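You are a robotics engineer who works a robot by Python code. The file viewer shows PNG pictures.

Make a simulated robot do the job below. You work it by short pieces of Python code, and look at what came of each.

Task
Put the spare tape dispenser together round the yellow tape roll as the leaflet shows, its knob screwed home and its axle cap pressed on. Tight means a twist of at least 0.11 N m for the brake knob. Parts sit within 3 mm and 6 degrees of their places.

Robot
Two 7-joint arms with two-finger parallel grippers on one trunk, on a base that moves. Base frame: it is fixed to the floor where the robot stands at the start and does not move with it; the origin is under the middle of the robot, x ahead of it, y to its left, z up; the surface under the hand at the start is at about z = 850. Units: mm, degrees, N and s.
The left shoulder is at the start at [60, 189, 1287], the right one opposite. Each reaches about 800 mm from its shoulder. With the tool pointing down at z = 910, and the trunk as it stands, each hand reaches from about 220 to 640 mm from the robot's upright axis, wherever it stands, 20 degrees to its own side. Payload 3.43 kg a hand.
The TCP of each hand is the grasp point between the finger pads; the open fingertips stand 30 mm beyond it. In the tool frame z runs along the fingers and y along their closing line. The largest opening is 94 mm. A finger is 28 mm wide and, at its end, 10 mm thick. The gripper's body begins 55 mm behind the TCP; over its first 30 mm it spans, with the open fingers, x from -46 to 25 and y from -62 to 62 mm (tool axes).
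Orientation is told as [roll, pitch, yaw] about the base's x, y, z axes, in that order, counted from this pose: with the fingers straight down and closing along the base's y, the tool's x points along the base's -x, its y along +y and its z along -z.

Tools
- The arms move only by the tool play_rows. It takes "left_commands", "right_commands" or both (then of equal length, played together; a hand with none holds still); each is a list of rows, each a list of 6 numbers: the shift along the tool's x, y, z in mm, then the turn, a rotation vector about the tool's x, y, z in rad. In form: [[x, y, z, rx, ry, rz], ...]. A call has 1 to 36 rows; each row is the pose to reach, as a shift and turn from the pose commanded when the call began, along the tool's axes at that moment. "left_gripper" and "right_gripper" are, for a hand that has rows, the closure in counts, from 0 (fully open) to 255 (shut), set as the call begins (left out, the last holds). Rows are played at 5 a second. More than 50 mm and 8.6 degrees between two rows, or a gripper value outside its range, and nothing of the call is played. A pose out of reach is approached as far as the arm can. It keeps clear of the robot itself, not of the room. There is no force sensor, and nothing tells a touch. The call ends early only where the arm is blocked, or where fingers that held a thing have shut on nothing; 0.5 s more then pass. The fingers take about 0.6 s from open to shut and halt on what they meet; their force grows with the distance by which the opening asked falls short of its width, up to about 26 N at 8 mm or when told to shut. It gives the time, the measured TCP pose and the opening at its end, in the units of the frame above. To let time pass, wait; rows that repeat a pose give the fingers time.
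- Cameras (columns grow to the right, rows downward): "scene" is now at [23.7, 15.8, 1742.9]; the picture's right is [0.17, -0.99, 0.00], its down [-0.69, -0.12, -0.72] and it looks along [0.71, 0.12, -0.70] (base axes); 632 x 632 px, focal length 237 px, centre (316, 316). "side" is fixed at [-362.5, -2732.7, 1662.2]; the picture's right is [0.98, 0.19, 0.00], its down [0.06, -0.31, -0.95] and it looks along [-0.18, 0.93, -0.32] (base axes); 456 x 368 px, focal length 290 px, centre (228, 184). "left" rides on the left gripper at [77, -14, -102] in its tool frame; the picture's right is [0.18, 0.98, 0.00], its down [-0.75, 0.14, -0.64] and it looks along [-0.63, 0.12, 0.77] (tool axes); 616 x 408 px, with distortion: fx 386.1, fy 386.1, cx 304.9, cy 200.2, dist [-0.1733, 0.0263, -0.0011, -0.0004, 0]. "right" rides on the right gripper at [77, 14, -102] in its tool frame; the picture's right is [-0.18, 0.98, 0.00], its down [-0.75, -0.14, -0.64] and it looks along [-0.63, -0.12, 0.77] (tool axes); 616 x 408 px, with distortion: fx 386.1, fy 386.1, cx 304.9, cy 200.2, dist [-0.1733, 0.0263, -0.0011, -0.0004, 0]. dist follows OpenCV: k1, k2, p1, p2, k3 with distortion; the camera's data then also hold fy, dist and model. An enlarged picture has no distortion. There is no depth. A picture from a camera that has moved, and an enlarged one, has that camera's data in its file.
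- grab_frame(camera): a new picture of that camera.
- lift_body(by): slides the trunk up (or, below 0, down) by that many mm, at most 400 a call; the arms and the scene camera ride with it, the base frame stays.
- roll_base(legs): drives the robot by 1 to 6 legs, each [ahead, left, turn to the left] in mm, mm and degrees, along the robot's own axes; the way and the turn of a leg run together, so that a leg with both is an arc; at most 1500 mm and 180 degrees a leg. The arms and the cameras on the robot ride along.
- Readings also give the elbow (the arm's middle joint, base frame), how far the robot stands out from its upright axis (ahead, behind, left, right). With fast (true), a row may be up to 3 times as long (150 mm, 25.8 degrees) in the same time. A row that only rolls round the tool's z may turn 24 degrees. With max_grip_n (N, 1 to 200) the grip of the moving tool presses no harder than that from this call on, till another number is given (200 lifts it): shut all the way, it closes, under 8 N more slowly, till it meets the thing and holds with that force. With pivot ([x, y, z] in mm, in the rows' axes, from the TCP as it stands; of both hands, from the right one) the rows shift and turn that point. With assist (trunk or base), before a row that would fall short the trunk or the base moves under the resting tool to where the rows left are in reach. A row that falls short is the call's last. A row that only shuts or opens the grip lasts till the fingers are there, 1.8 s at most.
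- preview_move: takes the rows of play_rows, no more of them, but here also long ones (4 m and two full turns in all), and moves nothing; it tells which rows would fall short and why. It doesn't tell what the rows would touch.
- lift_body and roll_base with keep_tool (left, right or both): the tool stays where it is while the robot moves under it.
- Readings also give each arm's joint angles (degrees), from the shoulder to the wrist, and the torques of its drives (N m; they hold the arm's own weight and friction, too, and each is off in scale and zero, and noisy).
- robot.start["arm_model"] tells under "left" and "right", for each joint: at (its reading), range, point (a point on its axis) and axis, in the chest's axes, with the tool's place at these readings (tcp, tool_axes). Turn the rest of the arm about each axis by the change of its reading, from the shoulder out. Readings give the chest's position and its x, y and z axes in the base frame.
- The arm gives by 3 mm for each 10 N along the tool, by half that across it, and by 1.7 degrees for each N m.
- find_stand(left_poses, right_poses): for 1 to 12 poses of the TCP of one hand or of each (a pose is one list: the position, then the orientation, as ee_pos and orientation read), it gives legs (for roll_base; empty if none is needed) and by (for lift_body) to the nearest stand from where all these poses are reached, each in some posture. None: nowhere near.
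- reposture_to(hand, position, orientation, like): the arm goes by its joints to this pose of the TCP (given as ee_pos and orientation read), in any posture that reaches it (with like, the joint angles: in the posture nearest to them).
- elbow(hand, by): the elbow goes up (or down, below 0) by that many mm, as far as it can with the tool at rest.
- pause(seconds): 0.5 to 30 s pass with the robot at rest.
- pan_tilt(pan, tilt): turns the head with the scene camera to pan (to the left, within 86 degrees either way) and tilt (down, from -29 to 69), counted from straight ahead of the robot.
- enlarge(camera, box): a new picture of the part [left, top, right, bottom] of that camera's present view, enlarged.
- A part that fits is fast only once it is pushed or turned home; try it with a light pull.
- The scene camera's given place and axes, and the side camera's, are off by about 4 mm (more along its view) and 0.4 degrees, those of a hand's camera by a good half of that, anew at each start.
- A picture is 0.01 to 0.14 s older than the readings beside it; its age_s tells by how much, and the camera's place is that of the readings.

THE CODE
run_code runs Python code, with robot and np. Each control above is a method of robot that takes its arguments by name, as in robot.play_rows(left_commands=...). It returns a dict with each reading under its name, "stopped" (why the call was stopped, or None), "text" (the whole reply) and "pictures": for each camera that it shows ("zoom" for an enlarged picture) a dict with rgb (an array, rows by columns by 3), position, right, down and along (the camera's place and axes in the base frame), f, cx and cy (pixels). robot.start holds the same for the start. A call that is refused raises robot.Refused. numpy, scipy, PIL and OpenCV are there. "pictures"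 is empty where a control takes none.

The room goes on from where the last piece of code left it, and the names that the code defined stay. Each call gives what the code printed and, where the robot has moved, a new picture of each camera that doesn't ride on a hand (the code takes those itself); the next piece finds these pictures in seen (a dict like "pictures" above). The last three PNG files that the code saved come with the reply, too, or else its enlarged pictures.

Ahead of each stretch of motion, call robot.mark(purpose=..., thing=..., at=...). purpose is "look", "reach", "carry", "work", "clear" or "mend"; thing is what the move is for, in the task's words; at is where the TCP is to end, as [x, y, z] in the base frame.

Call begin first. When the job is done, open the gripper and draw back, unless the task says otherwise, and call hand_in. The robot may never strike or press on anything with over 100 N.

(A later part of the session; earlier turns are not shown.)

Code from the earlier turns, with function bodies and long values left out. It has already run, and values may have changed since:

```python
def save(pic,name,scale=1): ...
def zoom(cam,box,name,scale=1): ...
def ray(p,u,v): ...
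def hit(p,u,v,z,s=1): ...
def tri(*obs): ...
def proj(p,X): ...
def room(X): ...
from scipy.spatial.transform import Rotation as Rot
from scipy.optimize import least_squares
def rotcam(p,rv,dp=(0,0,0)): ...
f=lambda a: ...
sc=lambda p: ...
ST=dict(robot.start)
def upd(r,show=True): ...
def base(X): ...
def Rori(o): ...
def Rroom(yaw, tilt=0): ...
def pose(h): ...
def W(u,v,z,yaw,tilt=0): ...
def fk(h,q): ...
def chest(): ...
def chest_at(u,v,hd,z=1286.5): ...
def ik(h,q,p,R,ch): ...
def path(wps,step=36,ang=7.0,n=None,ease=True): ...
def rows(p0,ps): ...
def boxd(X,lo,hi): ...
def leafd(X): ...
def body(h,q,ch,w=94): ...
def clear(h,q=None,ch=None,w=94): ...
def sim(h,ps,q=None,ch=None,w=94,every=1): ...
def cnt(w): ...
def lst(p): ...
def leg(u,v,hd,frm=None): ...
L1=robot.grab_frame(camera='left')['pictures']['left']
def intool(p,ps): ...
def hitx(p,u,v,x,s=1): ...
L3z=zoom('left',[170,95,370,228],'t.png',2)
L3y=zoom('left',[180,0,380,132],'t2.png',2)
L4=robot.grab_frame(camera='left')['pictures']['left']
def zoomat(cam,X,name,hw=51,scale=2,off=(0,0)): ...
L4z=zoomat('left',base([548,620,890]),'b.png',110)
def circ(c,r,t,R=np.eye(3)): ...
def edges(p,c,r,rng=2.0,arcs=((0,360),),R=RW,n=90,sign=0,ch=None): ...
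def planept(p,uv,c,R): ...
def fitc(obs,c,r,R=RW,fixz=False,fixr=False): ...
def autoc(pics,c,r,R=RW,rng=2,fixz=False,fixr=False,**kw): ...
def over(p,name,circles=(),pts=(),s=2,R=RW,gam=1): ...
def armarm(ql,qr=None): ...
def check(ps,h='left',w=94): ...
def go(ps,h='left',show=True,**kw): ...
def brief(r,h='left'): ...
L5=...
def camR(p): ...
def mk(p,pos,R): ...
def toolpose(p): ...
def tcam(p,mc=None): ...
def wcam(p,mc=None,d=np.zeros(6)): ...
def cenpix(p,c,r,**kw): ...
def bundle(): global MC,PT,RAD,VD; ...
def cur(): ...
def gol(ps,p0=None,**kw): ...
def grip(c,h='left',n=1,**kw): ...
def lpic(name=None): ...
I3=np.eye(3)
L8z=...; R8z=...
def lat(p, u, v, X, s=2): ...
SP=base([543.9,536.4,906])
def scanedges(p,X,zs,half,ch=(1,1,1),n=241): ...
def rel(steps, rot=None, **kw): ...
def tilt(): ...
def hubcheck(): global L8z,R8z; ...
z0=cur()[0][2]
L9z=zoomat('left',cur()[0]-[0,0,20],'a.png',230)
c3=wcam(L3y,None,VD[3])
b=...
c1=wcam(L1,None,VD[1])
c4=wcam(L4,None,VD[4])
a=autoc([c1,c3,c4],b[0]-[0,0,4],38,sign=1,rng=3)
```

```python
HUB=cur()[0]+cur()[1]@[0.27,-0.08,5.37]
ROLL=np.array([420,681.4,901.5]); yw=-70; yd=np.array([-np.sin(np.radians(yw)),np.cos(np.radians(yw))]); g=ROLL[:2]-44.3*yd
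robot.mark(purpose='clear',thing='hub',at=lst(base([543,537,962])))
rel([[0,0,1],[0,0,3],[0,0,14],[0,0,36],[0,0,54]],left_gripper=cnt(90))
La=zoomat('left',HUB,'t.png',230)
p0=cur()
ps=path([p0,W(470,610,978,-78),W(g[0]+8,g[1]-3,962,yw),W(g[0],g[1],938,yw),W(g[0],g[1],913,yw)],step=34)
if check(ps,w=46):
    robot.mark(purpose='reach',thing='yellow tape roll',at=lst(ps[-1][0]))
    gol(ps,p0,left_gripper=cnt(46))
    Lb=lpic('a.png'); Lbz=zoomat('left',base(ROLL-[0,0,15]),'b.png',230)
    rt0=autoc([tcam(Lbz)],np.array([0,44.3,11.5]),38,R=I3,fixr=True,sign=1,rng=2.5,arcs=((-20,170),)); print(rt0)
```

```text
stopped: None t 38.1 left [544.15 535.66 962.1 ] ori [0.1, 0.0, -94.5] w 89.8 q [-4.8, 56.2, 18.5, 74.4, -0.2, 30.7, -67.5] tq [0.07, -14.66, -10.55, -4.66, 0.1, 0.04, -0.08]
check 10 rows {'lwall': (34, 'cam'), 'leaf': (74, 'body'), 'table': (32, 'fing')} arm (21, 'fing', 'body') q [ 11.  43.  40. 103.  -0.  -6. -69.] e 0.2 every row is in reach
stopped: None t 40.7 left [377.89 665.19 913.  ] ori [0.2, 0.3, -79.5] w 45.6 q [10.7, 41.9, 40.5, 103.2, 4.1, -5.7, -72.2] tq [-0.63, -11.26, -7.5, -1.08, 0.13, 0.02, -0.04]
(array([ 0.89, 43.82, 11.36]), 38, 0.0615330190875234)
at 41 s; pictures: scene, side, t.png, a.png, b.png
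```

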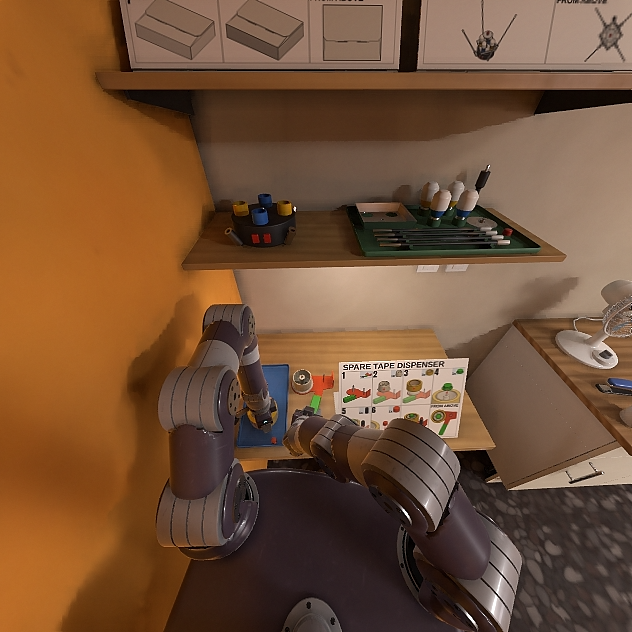

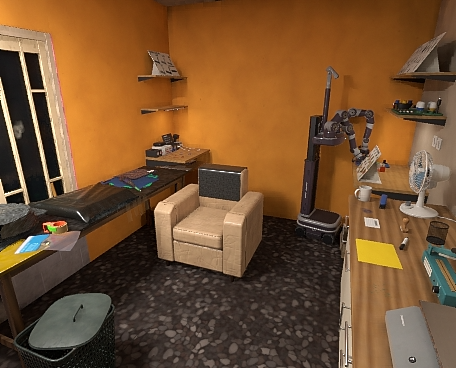

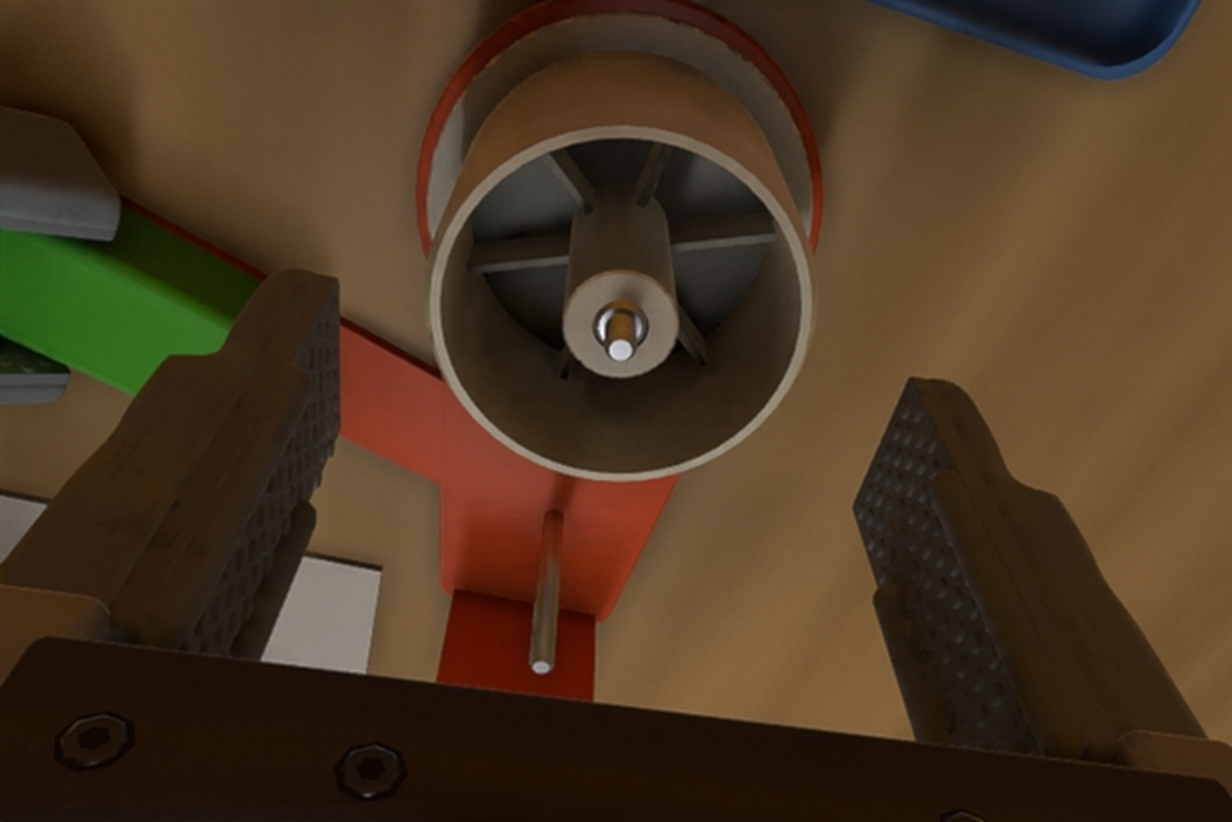

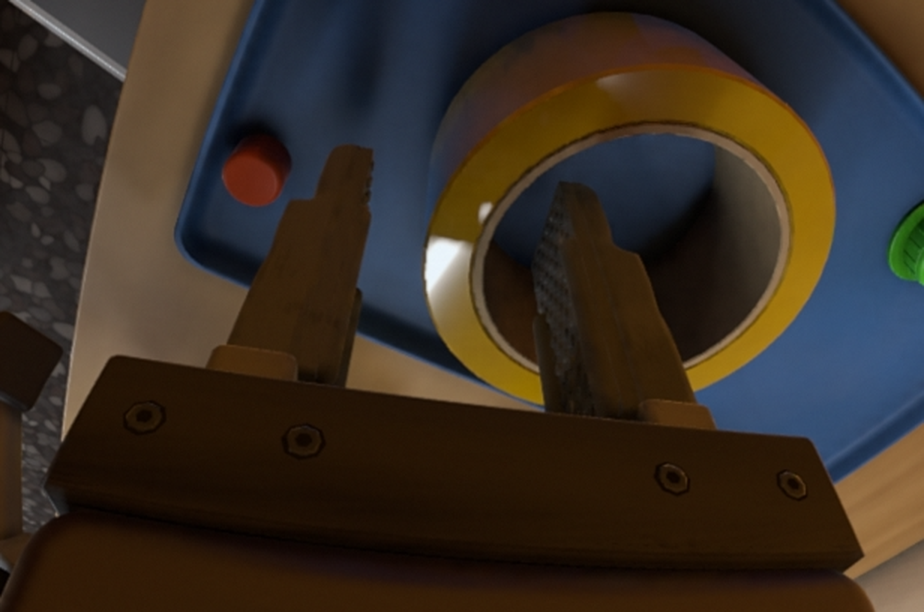

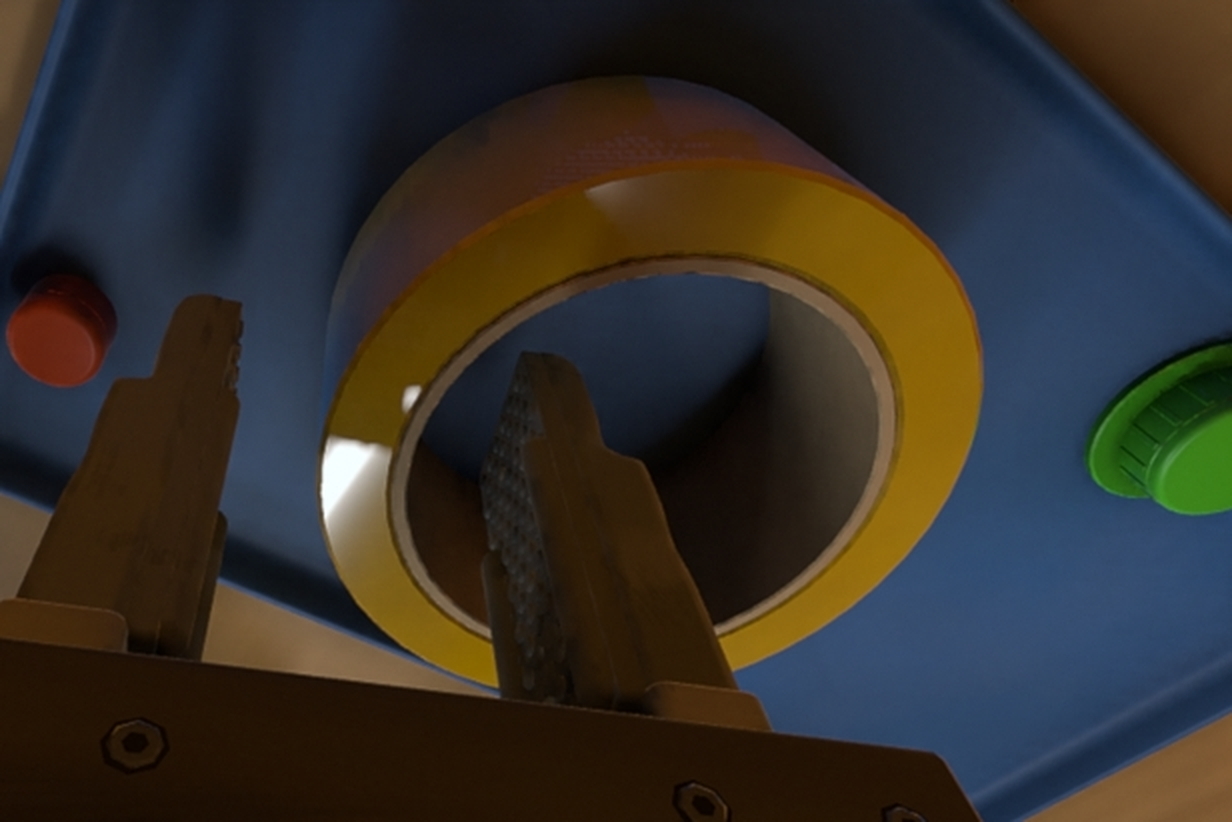

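```python
Lcap=zoomat('left',base([324,637,864]),'t.png',60)
def fit3(p,cs,c,R0_=I3):
    # concentric circles [(r,dz,arcs,sign,ch)] of known radii -> centre and tilt
    x=np.r_[c,0,0]
    for it in range(3):
        R=R0_@Rot.from_rotvec([x[3],x[4],0]).as_matrix()
        E=[np.array([ray(p,u,v)[1] for u,v in edges(p,x[:3]+dz*R[:,2],r,2.2 if it==0 else 1.0,arcs,R,180,sg,ch)]) for r,dz,arcs,sg,ch in cs]; o=np.array(p['position'])
        def f(x):
            n=(R0_@Rot.from_rotvec([x[3],x[4],0]).as_matrix())[:,2]; out=[]
            for D,(r,dz,*_) in zip(E,cs):
                cc=x[:3]+dz*n; out.append(np.linalg.norm(o+D*(((cc-o)@n)/(D@n))[:,None]-cc,axis=1)-r)
            return np.concatenate(out)
        s=least_squares(f,x,loss='soft_l1',f_scale=.1,x_scale=[1,1,1,.01,.01]); s=least_squares(f,s.x,loss='cauchy',f_scale=.1,x_scale=[1,1,1,.01,.01]); x=s.x
    return x[:3],R0_@Rot.from_rotvec([x[3],x[4],0]).as_matrix(),np.degrees(x[3:]),np.median(abs(s.fun))
RC=[(38,0,((-80,150),),1,None),(52.93,0,((10,150),),-1,[1,1,-1])]
f0=fit3(tcam(Lbz),RC,rt0[0]); print('on tray',f0[0],f0[2:],'axis world',np.degrees(room(cur()[1]@f0[1][:,2])[:2]))
grip(255,n=3)
Lc=zoomat('left',base(ROLL-[0,0,15]),'t2.png',230); f1=fit3(tcam(Lc),RC,rt0[0]); print('gripped',f1[0],f1[2:])
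p0=cur(); a=room(p0[0]); yw=-85; tgt=room(HUB-Rroom(yw)@np.r_[f1[0][:2],0])
ps=path([p0,W(a[0],a[1],950,-70),W(a[0]+25,a[1]-20,992,-74),W(tgt[0]-18,tgt[1]+20,993,-83),W(tgt[0],tgt[1],976,yw)],step=28)
if 12<ST['left_gripper_width']<24 and check(ps,w=18):
    robot.mark(purpose='carry',thing='yellow tape roll',at=lst(base([tgt[0],tgt[1],938])))
    gol(ps,p0)
    Ld=zoomat('left',cur()[0]+cur()[1]@[0,44,40],'a.png',230); f2=fit3(tcam(Ld),RC,f1[0]); print('carried',f2[0],f2[2:],'axis world',np.degrees(room(cur()[1]@f2[1][:,2])[:2]))
    Rd=zoomat('right',base([544,550,895]),'b.png',150)
    Sd=zoomat('scene',base([544,537,910]),'c.png',30,1.5)
```

```text
on tray [ 0.69 44.4  11.68] (array([ 1.  , -0.69]), np.float64(0.0877860282514824)) axis world [-0.57 -0.58]
stopped: None t 41.6 left [378.07 665.32 913.1 ] ori [0.1, 0.3, -79.5] w 16.6 q [10.7, 41.9, 40.5, 103.1, 3.6, -5.5, -71.8] tq [-0.57, -10.94, -7.25, -1.1, 0.21, -0.18, -0.06]
gripped [-0.21 44.12 11.56] (array([ 1.09, -0.56]), np.float64(0.08995465364480992))
check 11 rows {'lwall': (35, 'cam'), 'table': (42, 'fing'), 'leaf': (62, 'body')} arm (19, 'fing', 'body') q [ -7.  48.  23.  85.  -0.  24. -66.] e 0.1 every row is in reach
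stopped: None t 44.2 left [498.65 533.11 976.2 ] ori [-0.1, -0.2, -94.2] w 16.4 q [-6.8, 46.2, 25.1, 83.7, 0.5, 24.8, -66.0] tq [-0.31, -15.25, -10.14, -3.97, 0.14, -0.22, -0.07]
carried [ 0.06 43.81 11.36] (array([ 0.92, -0.18]), np.float64(0.1061713530510282)) axis world [-0.94 -0.46]
at 44 s; pictures: scene, side, a.png, b.png, c.png
```

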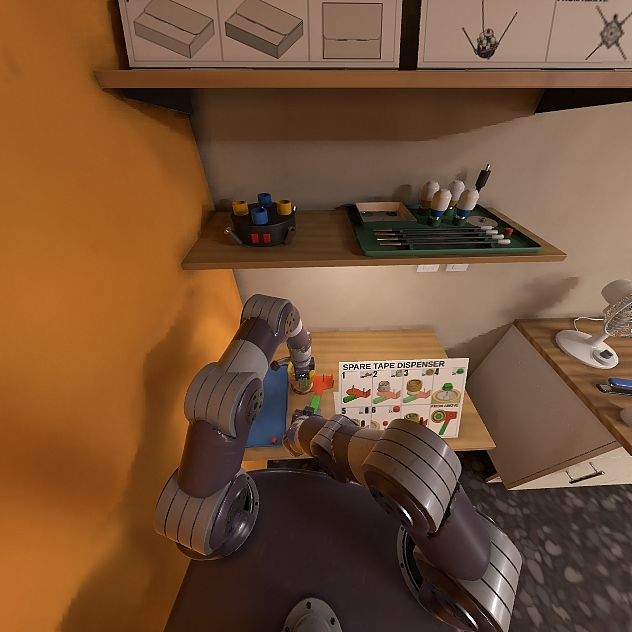

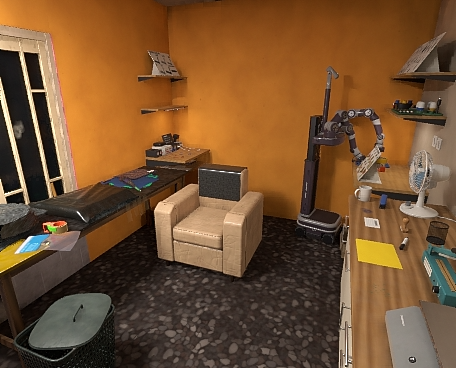

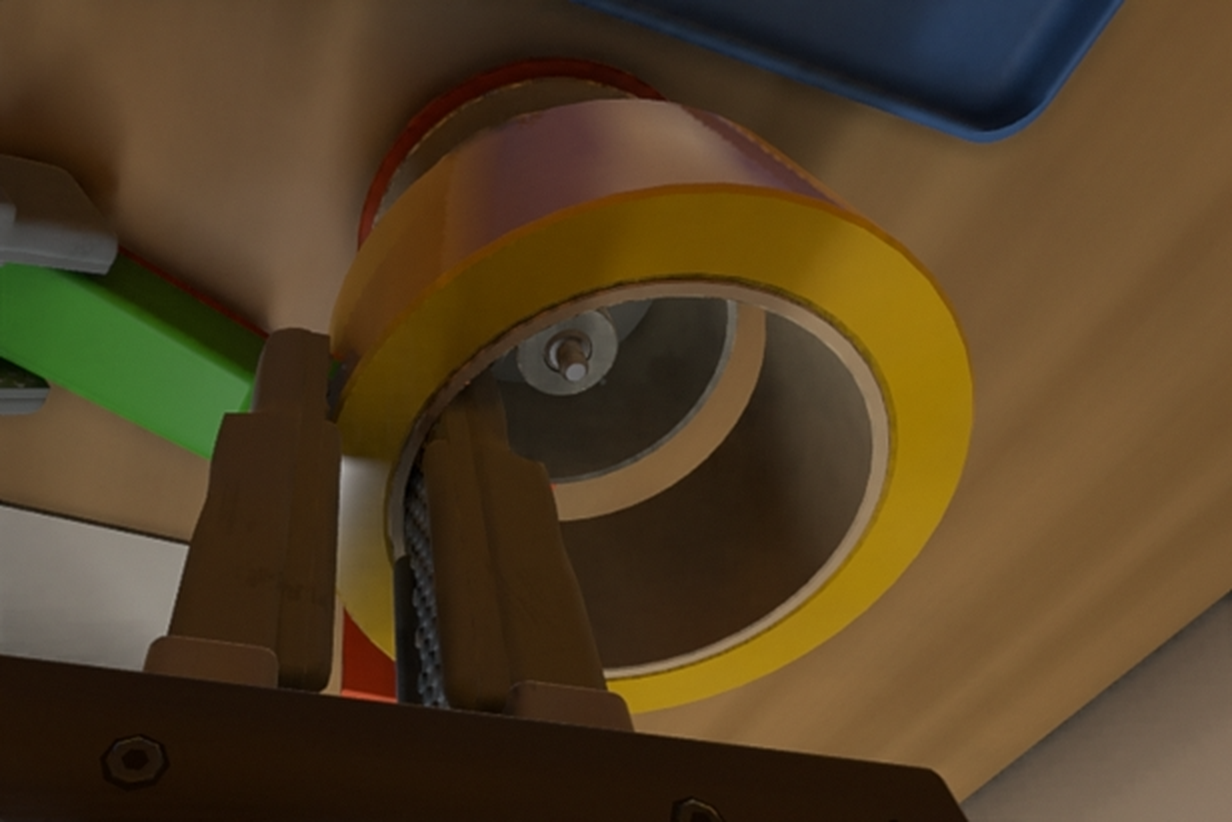

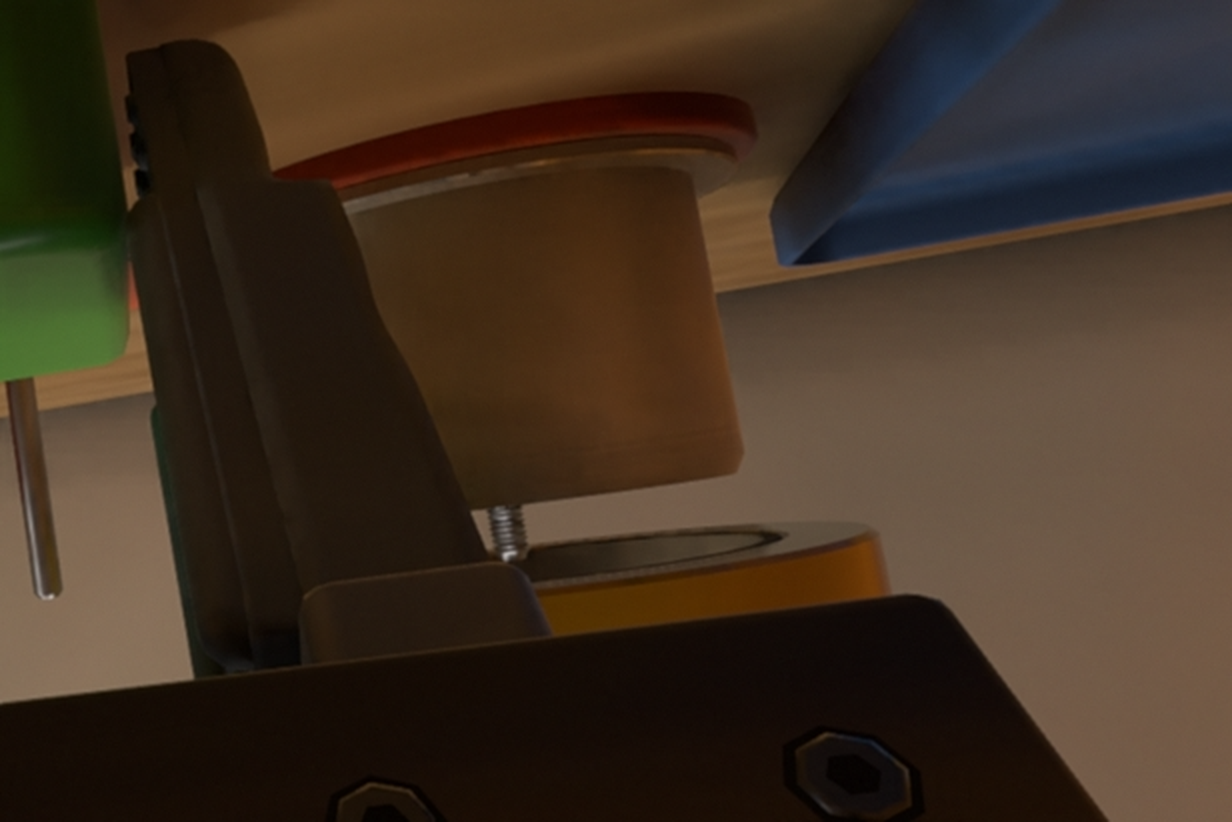

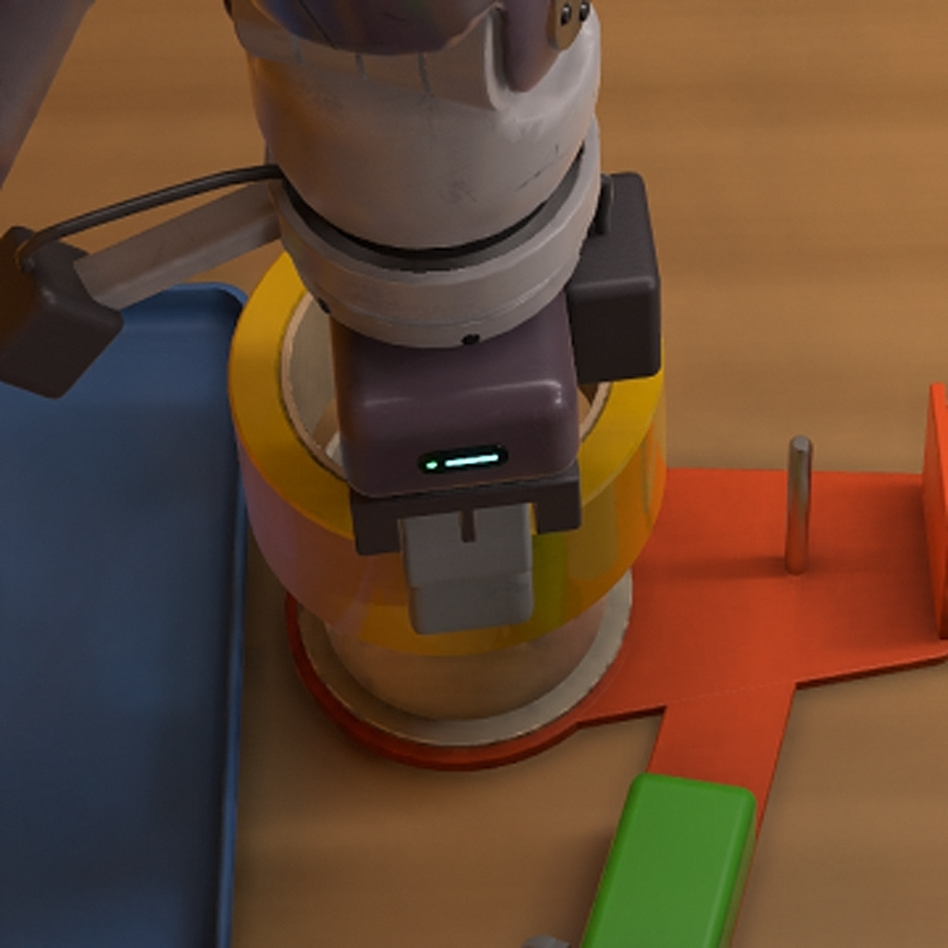

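```python
T=tcam(Ld); t,R=toolpose(Ld)
for P_,nm in((Lbz,'tray'),(Lc,'grip'),(Ld,'now')):
    print(nm,'top',autoc([tcam(P_)],f1[0],38,R=I3,fixr=True,sign=1,rng=2,arcs=((-80,150),))[0],'bottom inner',autoc([tcam(P_)],np.array([0,44,59.4]),38,R=I3,fixz=True,fixr=True,rng=2.5,arcs=((65,160),))[::2],'bottom outer',autoc([tcam(P_)],np.array([0,44,59.0]),53,R=I3,fixz=True,fixr=True,rng=2.5,arcs=((-70,20),))[::2])
rb=autoc([T],np.array([0,44,59.4]),38,R=I3,fixz=True,fixr=True,rng=2.5,arcs=((65,160),),sign=-1)
hb=autoc([wcam(Ld)],HUB,11,fixz=True,rng=2,sign=-1); hr=autoc([wcam(Ld)],HUB,33.9,fixz=True,fixr=True,rng=1.5,sign=1,arcs=((-65,25),))
print('roll bottom',room(t+R@rb[0]),'by top',room(t+R@(f2[0]+[0,0,48])),'boss',room(hb[0]),hb[1:],'rim',room(hr[0]),hr[2])
print('hub edge',lat(Rd,744,450,SP),lat(Rd,695,185,SP),'hub top edge',lat(Rd,737,473,SP),'roll outer',lat(Rd,880,540,SP),'inner',lat(Rd,783,538,SP),lat(Rd,768,538,SP),'stud',lat(Rd,508,530,SP))
over(wcam(Ld),'a.png',[hb[:2],hr[:2],(t+R@rb[0],38)],gam=.7)
```

```text
tray top [ 0.43 44.73 12.43] bottom inner (array([ 0.06, 44.56, 59.4 ]), 0.1755388356177221) bottom outer (array([ 0.2 , 44.57, 59.  ]), 0.05718798733318664)
grip top [-0.27 44.   11.87] bottom inner (array([-1.21, 44.32, 59.4 ]), 0.138466216343474) bottom outer (array([-0.65, 44.38, 59.  ]), 0.055849772391923125)
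now top [-0.11 44.03 11.93] bottom inner (array([-0.86, 44.24, 59.4 ]), 0.046331919153679735) bottom outer (array([-0.55, 44.28, 59.  ]), 0.09565422247948874)
roll bottom [543.19 535.91 916.99] by top [542.68 536.79 917.02] boss [543.14 536.24 905.61] (np.float64(10.806982373298787), 0.1074740036870665) rim [543.27 536.12 905.61] 0.020402182149627635
hub edge [ 39.31 906.17] [ 39.4  861.73] hub top edge [ 37.73 909.73] roll outer [ 55.09 922.41] inner [ 42.4  920.87] [ 40.35 920.66] stud [  1.49 914.89]
at 44 s; pictures: a.png
```

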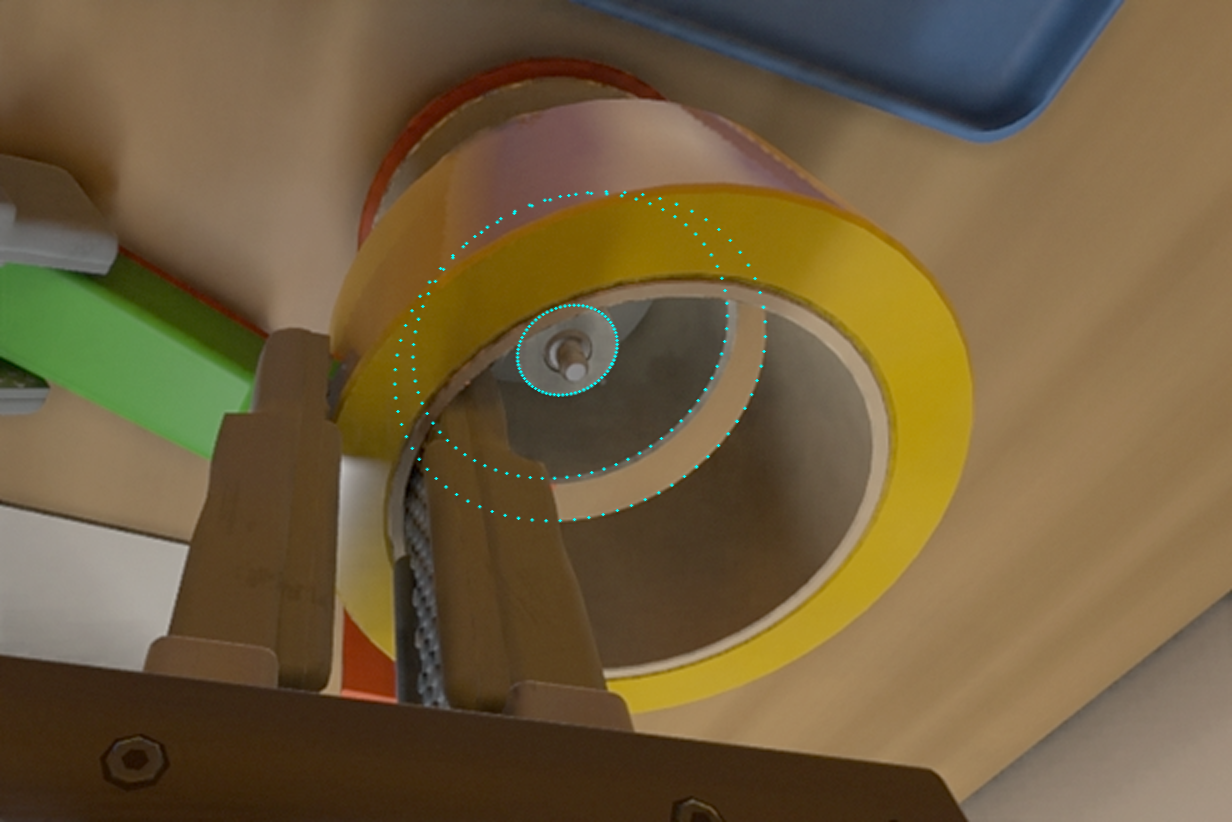

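```python
z0=cur()[0][2]
rel([[0,-0.2,-d] for d in(4,9,13,17,23,30,36,39)])
print('moved',z0-cur()[0][2])
Le=zoomat('left',cur()[0]+cur()[1]@[0,44,30],'a.png',230); print(autoc([tcam(Le)],f1[0],38,R=I3,fixr=True,sign=1,rng=2,arcs=((-80,150),))[0])
Re=zoomat('right',base([544,550,890]),'b.png',150)
```

```text
stopped: None t 46.1 left [499.21 532.8  937.7 ] ori [-0.1, -0.2, -94.2] w 16.4 q [-6.7, 52.1, 26.0, 80.0, 0.6, 21.9, -66.1] tq [-0.59, -14.67, -10.03, -4.07, 0.02, -0.19, -0.02]
moved 38.22885508326078
[-0.19 44.12 12.04]
at 46 s; pictures: scene, side, a.png, b.png
```

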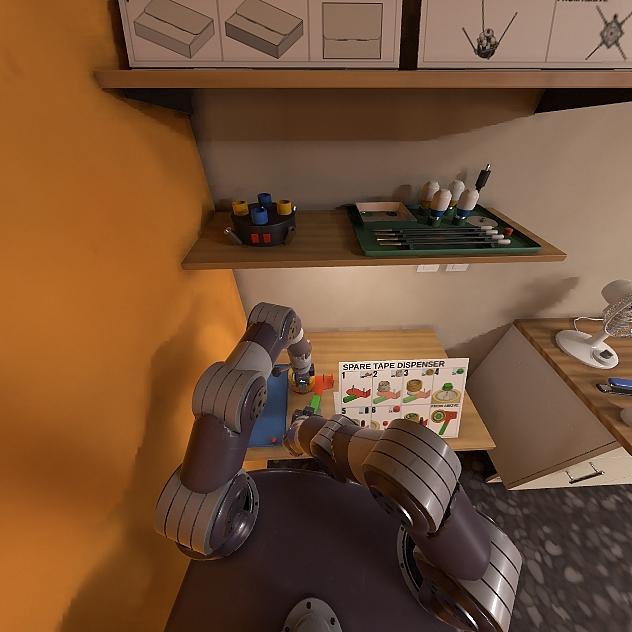

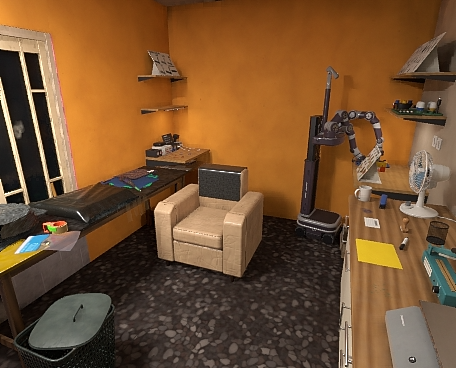

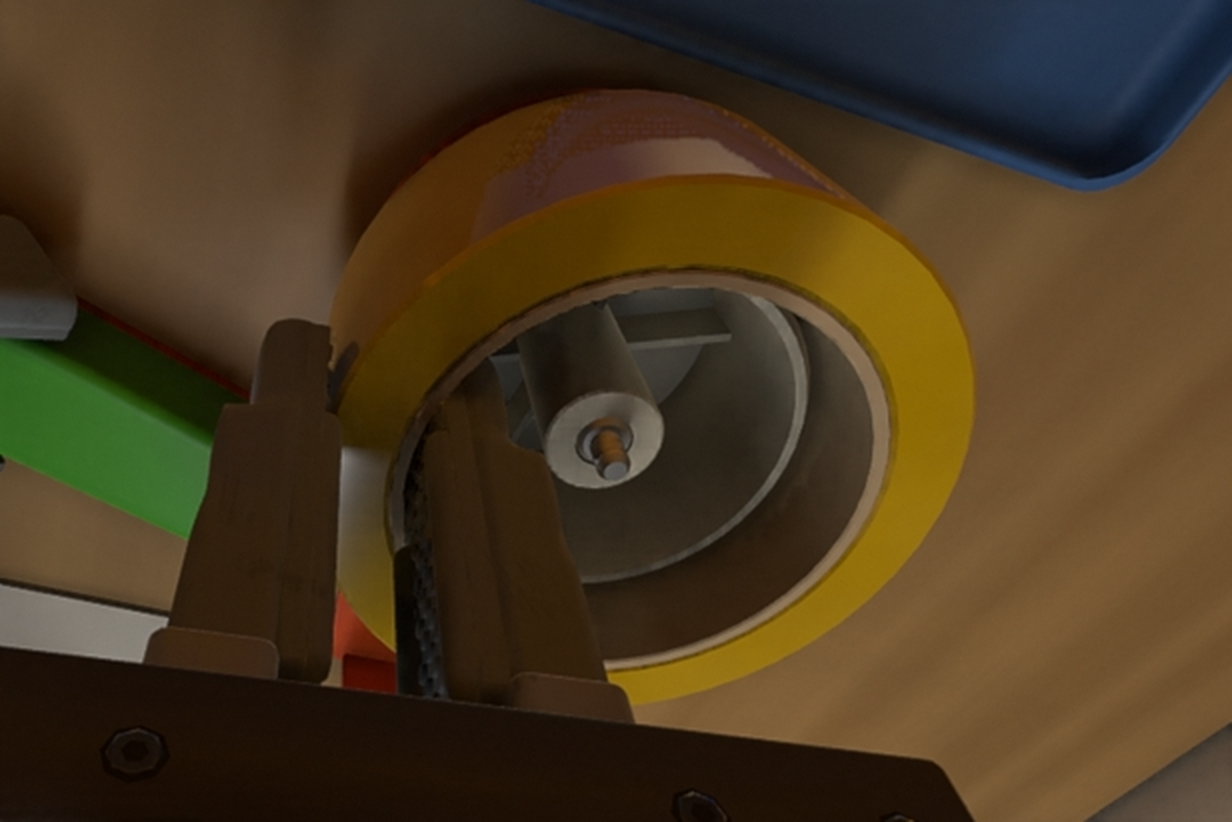

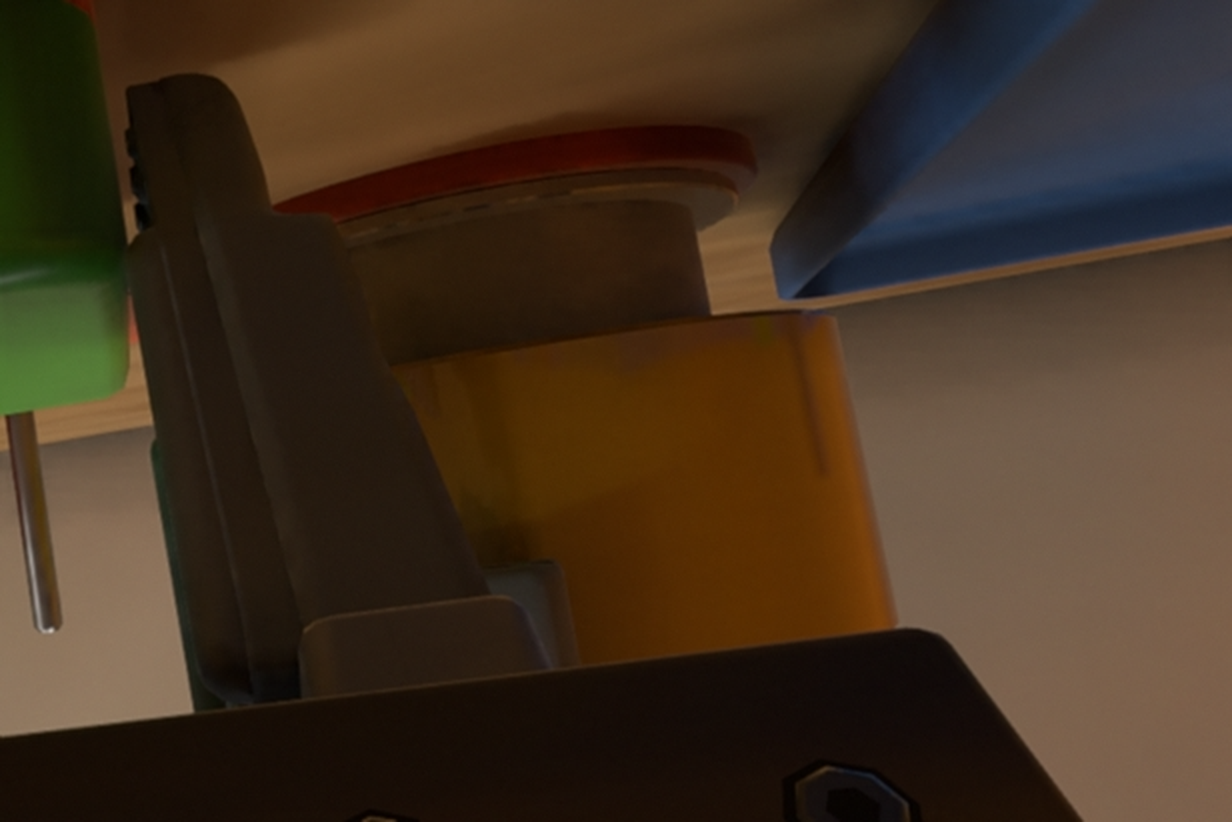

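```python
robot.mark(purpose='clear',thing='yellow tape roll',at=lst(cur()[0]))
grip(cnt(26),n=2)
Lf=zoomat('left',HUB,'a.png',230); w_=wcam(Lf)
a=autoc([w_],HUB,41,fixz=True,rng=1.5,arcs=((-60,150),)); b=autoc([w_],HUB,52.93,fixr=True,rng=2,sign=-1,ch=[1,1,-1],arcs=((-70,120),)); print(room(a[0]),a[1:],room(b[0]),b[1:])
Rf=zoomat('right',base([544,550,890]),'b.png',150)
Sf=zoomat('scene',base([570,740,880]),'c.png',30,1.5)
```

```text
stopped: None t 46.8 left [499.32 532.72 937.4 ] ori [-0.2, -0.4, -94.8] w 26.4 q [-6.7, 52.2, 26.0, 79.8, 0.7, 22.0, -66.8] tq [-0.2, -14.54, -9.46, -3.46, 0.05, -0.05, -0.06]
[542.64 536.19 905.61] (np.float64(40.450303989361764), 0.05928027902315591) [541.96 536.53 905.67] (52.93, 0.13080186231915292)
at 47 s; pictures: scene, side, a.png, b.png, c.png
```

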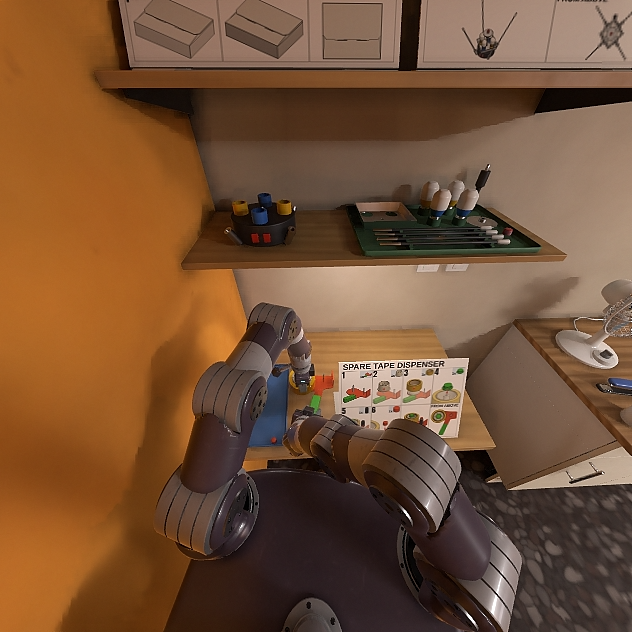

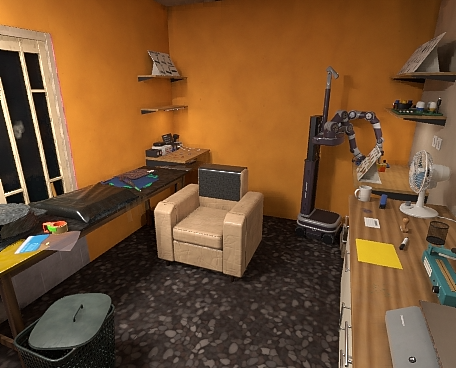

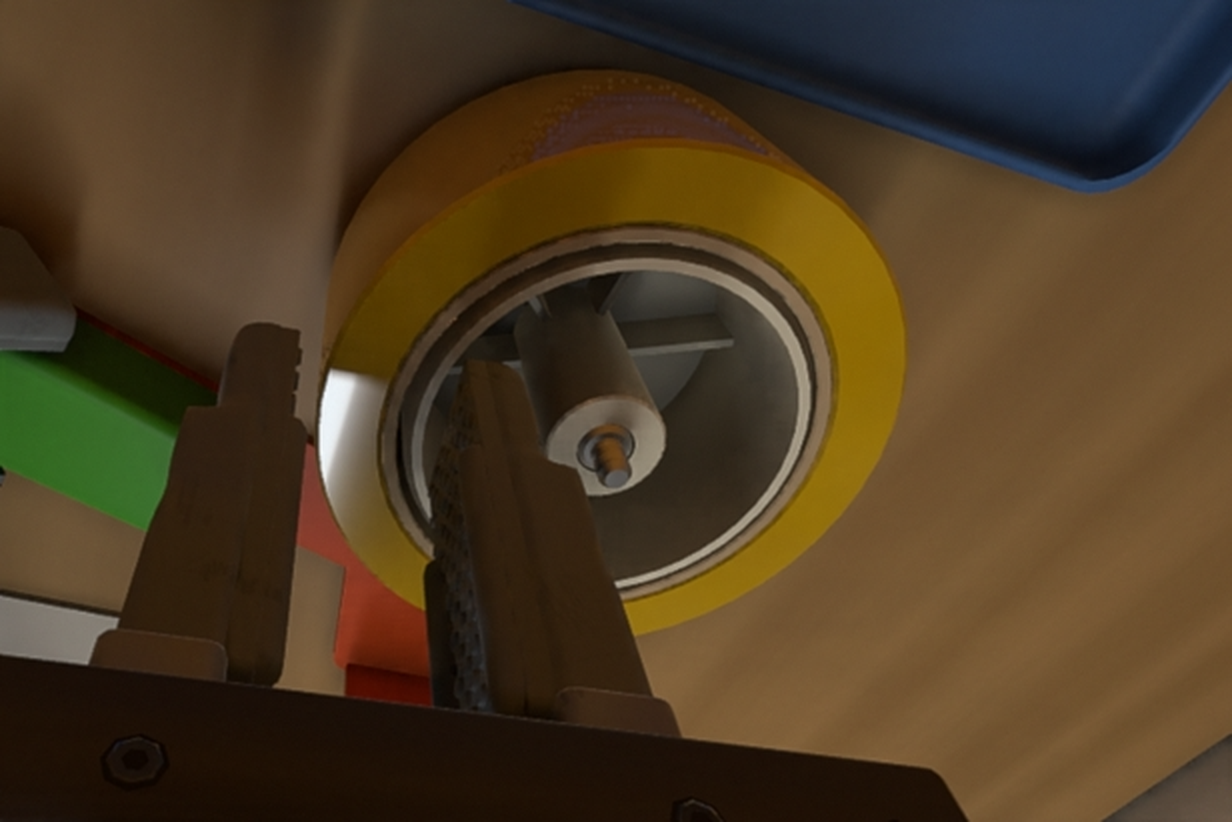

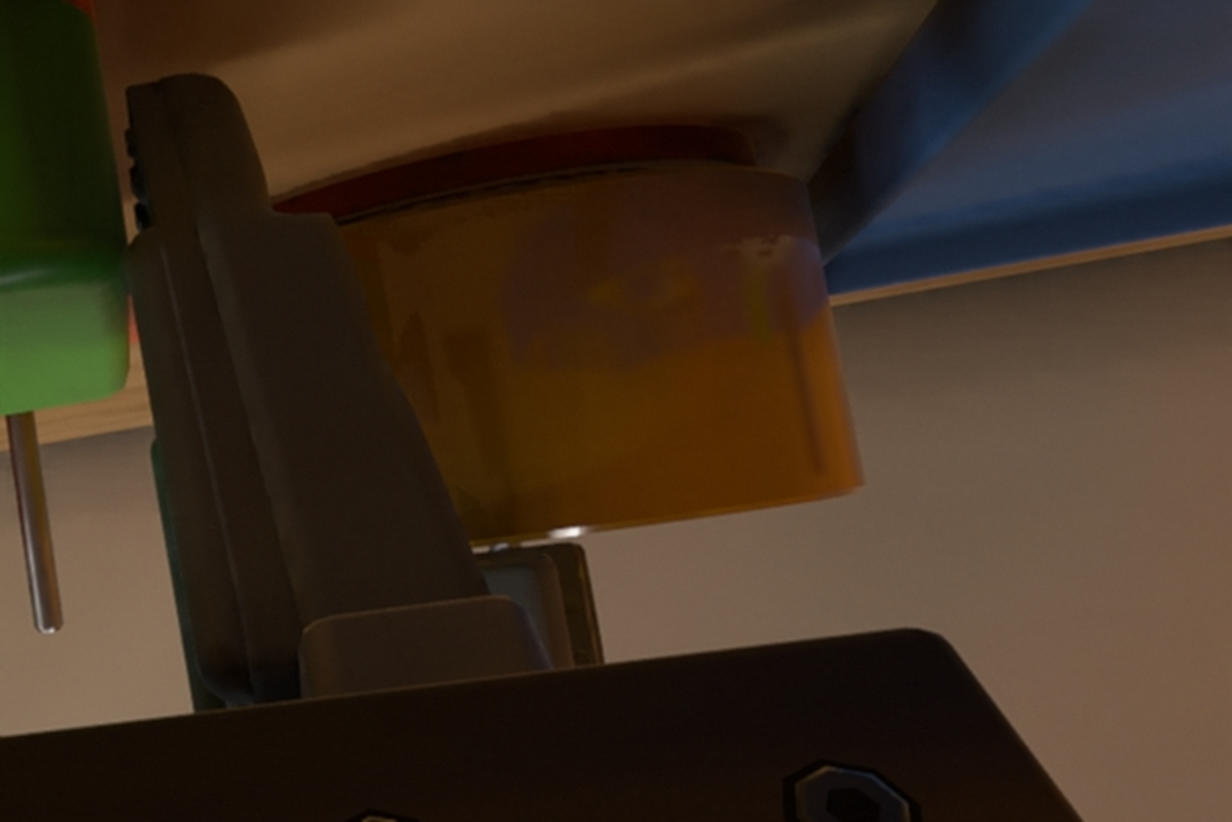

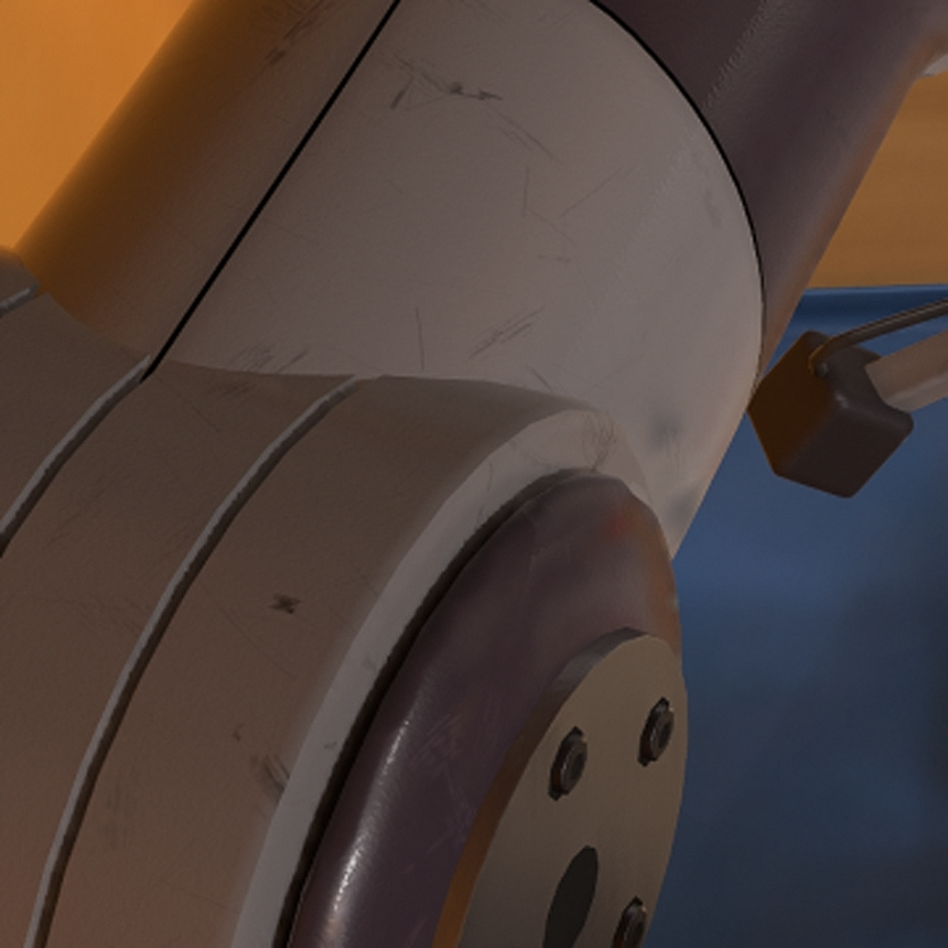

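```python
c3=wcam(L3z,None,VD[3]);c4=wcam(L4z,None,VD[4]);cb=wcam(Lbz)
print('wall',room(hit(c3,1012,821,850,2)),room(hit(c3,1231,160,850,2)),room(hit(wcam(L4,None,VD[4]),724,0,850,1.5)),room(hit(wcam(L5,None,VD[5]),884,0,850,1.5)))
kf=autoc([c3,c4,cb],base([545,737,855]),19.5,rng=2.5,sign=-1,ch=[-.3,1,-1],arcs=((120,270),)); print('knob flange',room(kf[0]),kf[1:])
print('knob top',room(tri((c3,884,405,2),(c4,1165,345,2))[0]),[room(hit(c3,884,405,z_,2)) for z_ in(866,869,872)])
print('body ends',hitx(tcam(Lb),46,485,25,1.5),hitx(tcam(Lb),862,560,25,1.5),hitx(tcam(Lb),112,356,25,1.5),hitx(tcam(Lb),808,437,25,1.5))
KN=room(kf[0]); p0=cur(); a=room(p0[0])
ps=path([p0,W(a[0],a[1]+4,956,-82),W(520,640,965,-40),W(KN[0]-2,KN[1]-14,940,-4),W(KN[0],KN[1],918,0)],step=34,ang=7.6)
ok=check(ps,w=48)
```

```text
wall [672.48 794.95 850.  ] [487.95 795.76 850.  ] [402.54 794.81 850.  ] [641.01 794.2  850.  ]
knob flange [545.2  737.14 853.94] (np.float64(19.57763570523113), 0.15887174148826588)
knob top [545.55 737.07 867.9 ] [array([546.86, 737.38, 866.  ]), array([544.9 , 736.95, 869.  ]), array([542.94, 736.52, 872.  ])]
body ends [ 25.   -46.05 -74.24] [ 25.    45.33 -74.92] [ 25.   -46.49 -56.2 ] [ 25.    45.68 -55.74]
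check 14 rows {'leaf': (63, 'body'), 'lwall': (-2, 'body'), 'table': (37, 'fing')} arm (53, 'body', 'body') q [21. 60. 23. 72.  0. 26. -8.] e 0.3 every row is in reach
at 47 s; pictures: scene, side
```

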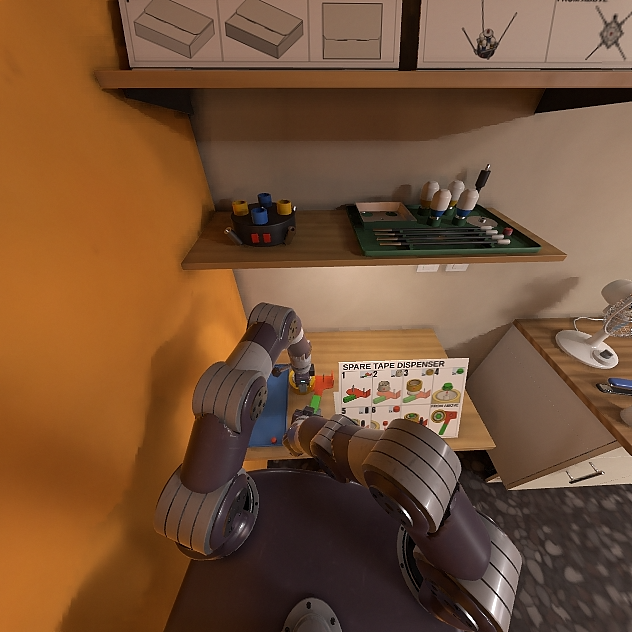

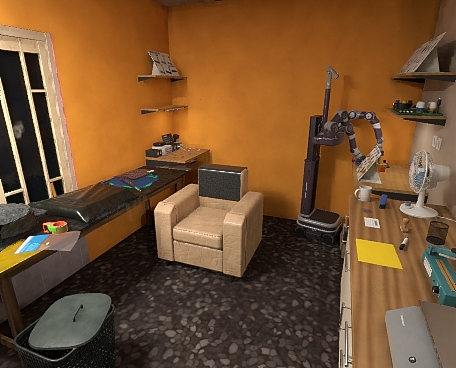

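```python
robot.mark(purpose='reach',thing='brake knob',at=lst(base([KN[0],KN[1],887])))
ps=path([p0,W(a[0]-2,a[1]+4,958,-83),W(520,640,965,-40),W(KN[0]-2,KN[1]-14,940,-4),W(KN[0],KN[1]-1,915,0)],step=34,ang=7.6)
gol(ps,p0,left_gripper=cnt(44))
Lg=lpic('a.png'); Lgz=zoomat('left',base([545,737,862]),'b.png',110)
w_=wcam(Lgz); kf2=autoc([w_],kf[0],19.5,rng=2.5,fixz=True,sign=-1,ch=[-.3,1,-1],arcs=((90,270),)); print('flange',room(kf2[0]),kf2[1:])
kt=autoc([w_],np.r_[kf2[0][:2],867],14.5,rng=2.5,fixz=True,sign=-1,ch=[-.3,1,-1],arcs=((-80,80),)); print('top',room(kt[0]),kt[1:],'tcp',room(cur()[0]),tilt())
```

```text
stopped: None t 50.2 left [543.56 736.11 915.6 ] ori [0.2, -0.1, -9.3] w 43.6 q [20.6, 59.5, 23.6, 71.4, -0.3, 25.3, -7.5] tq [0.37, -15.47, -9.64, -3.74, 0.12, -0.12, -0.08]
flange [545.18 737.47 853.94] (np.float64(20.114258525072582), 0.08275878142726256)
top [545.45 737.6  867.  ] (np.float64(14.766829218294173), 0.034095553801474665) tcp [543.85 736.73 915.18] [0.05 0.2 ]
at 50 s; pictures: scene, side, a.png, b.png
```

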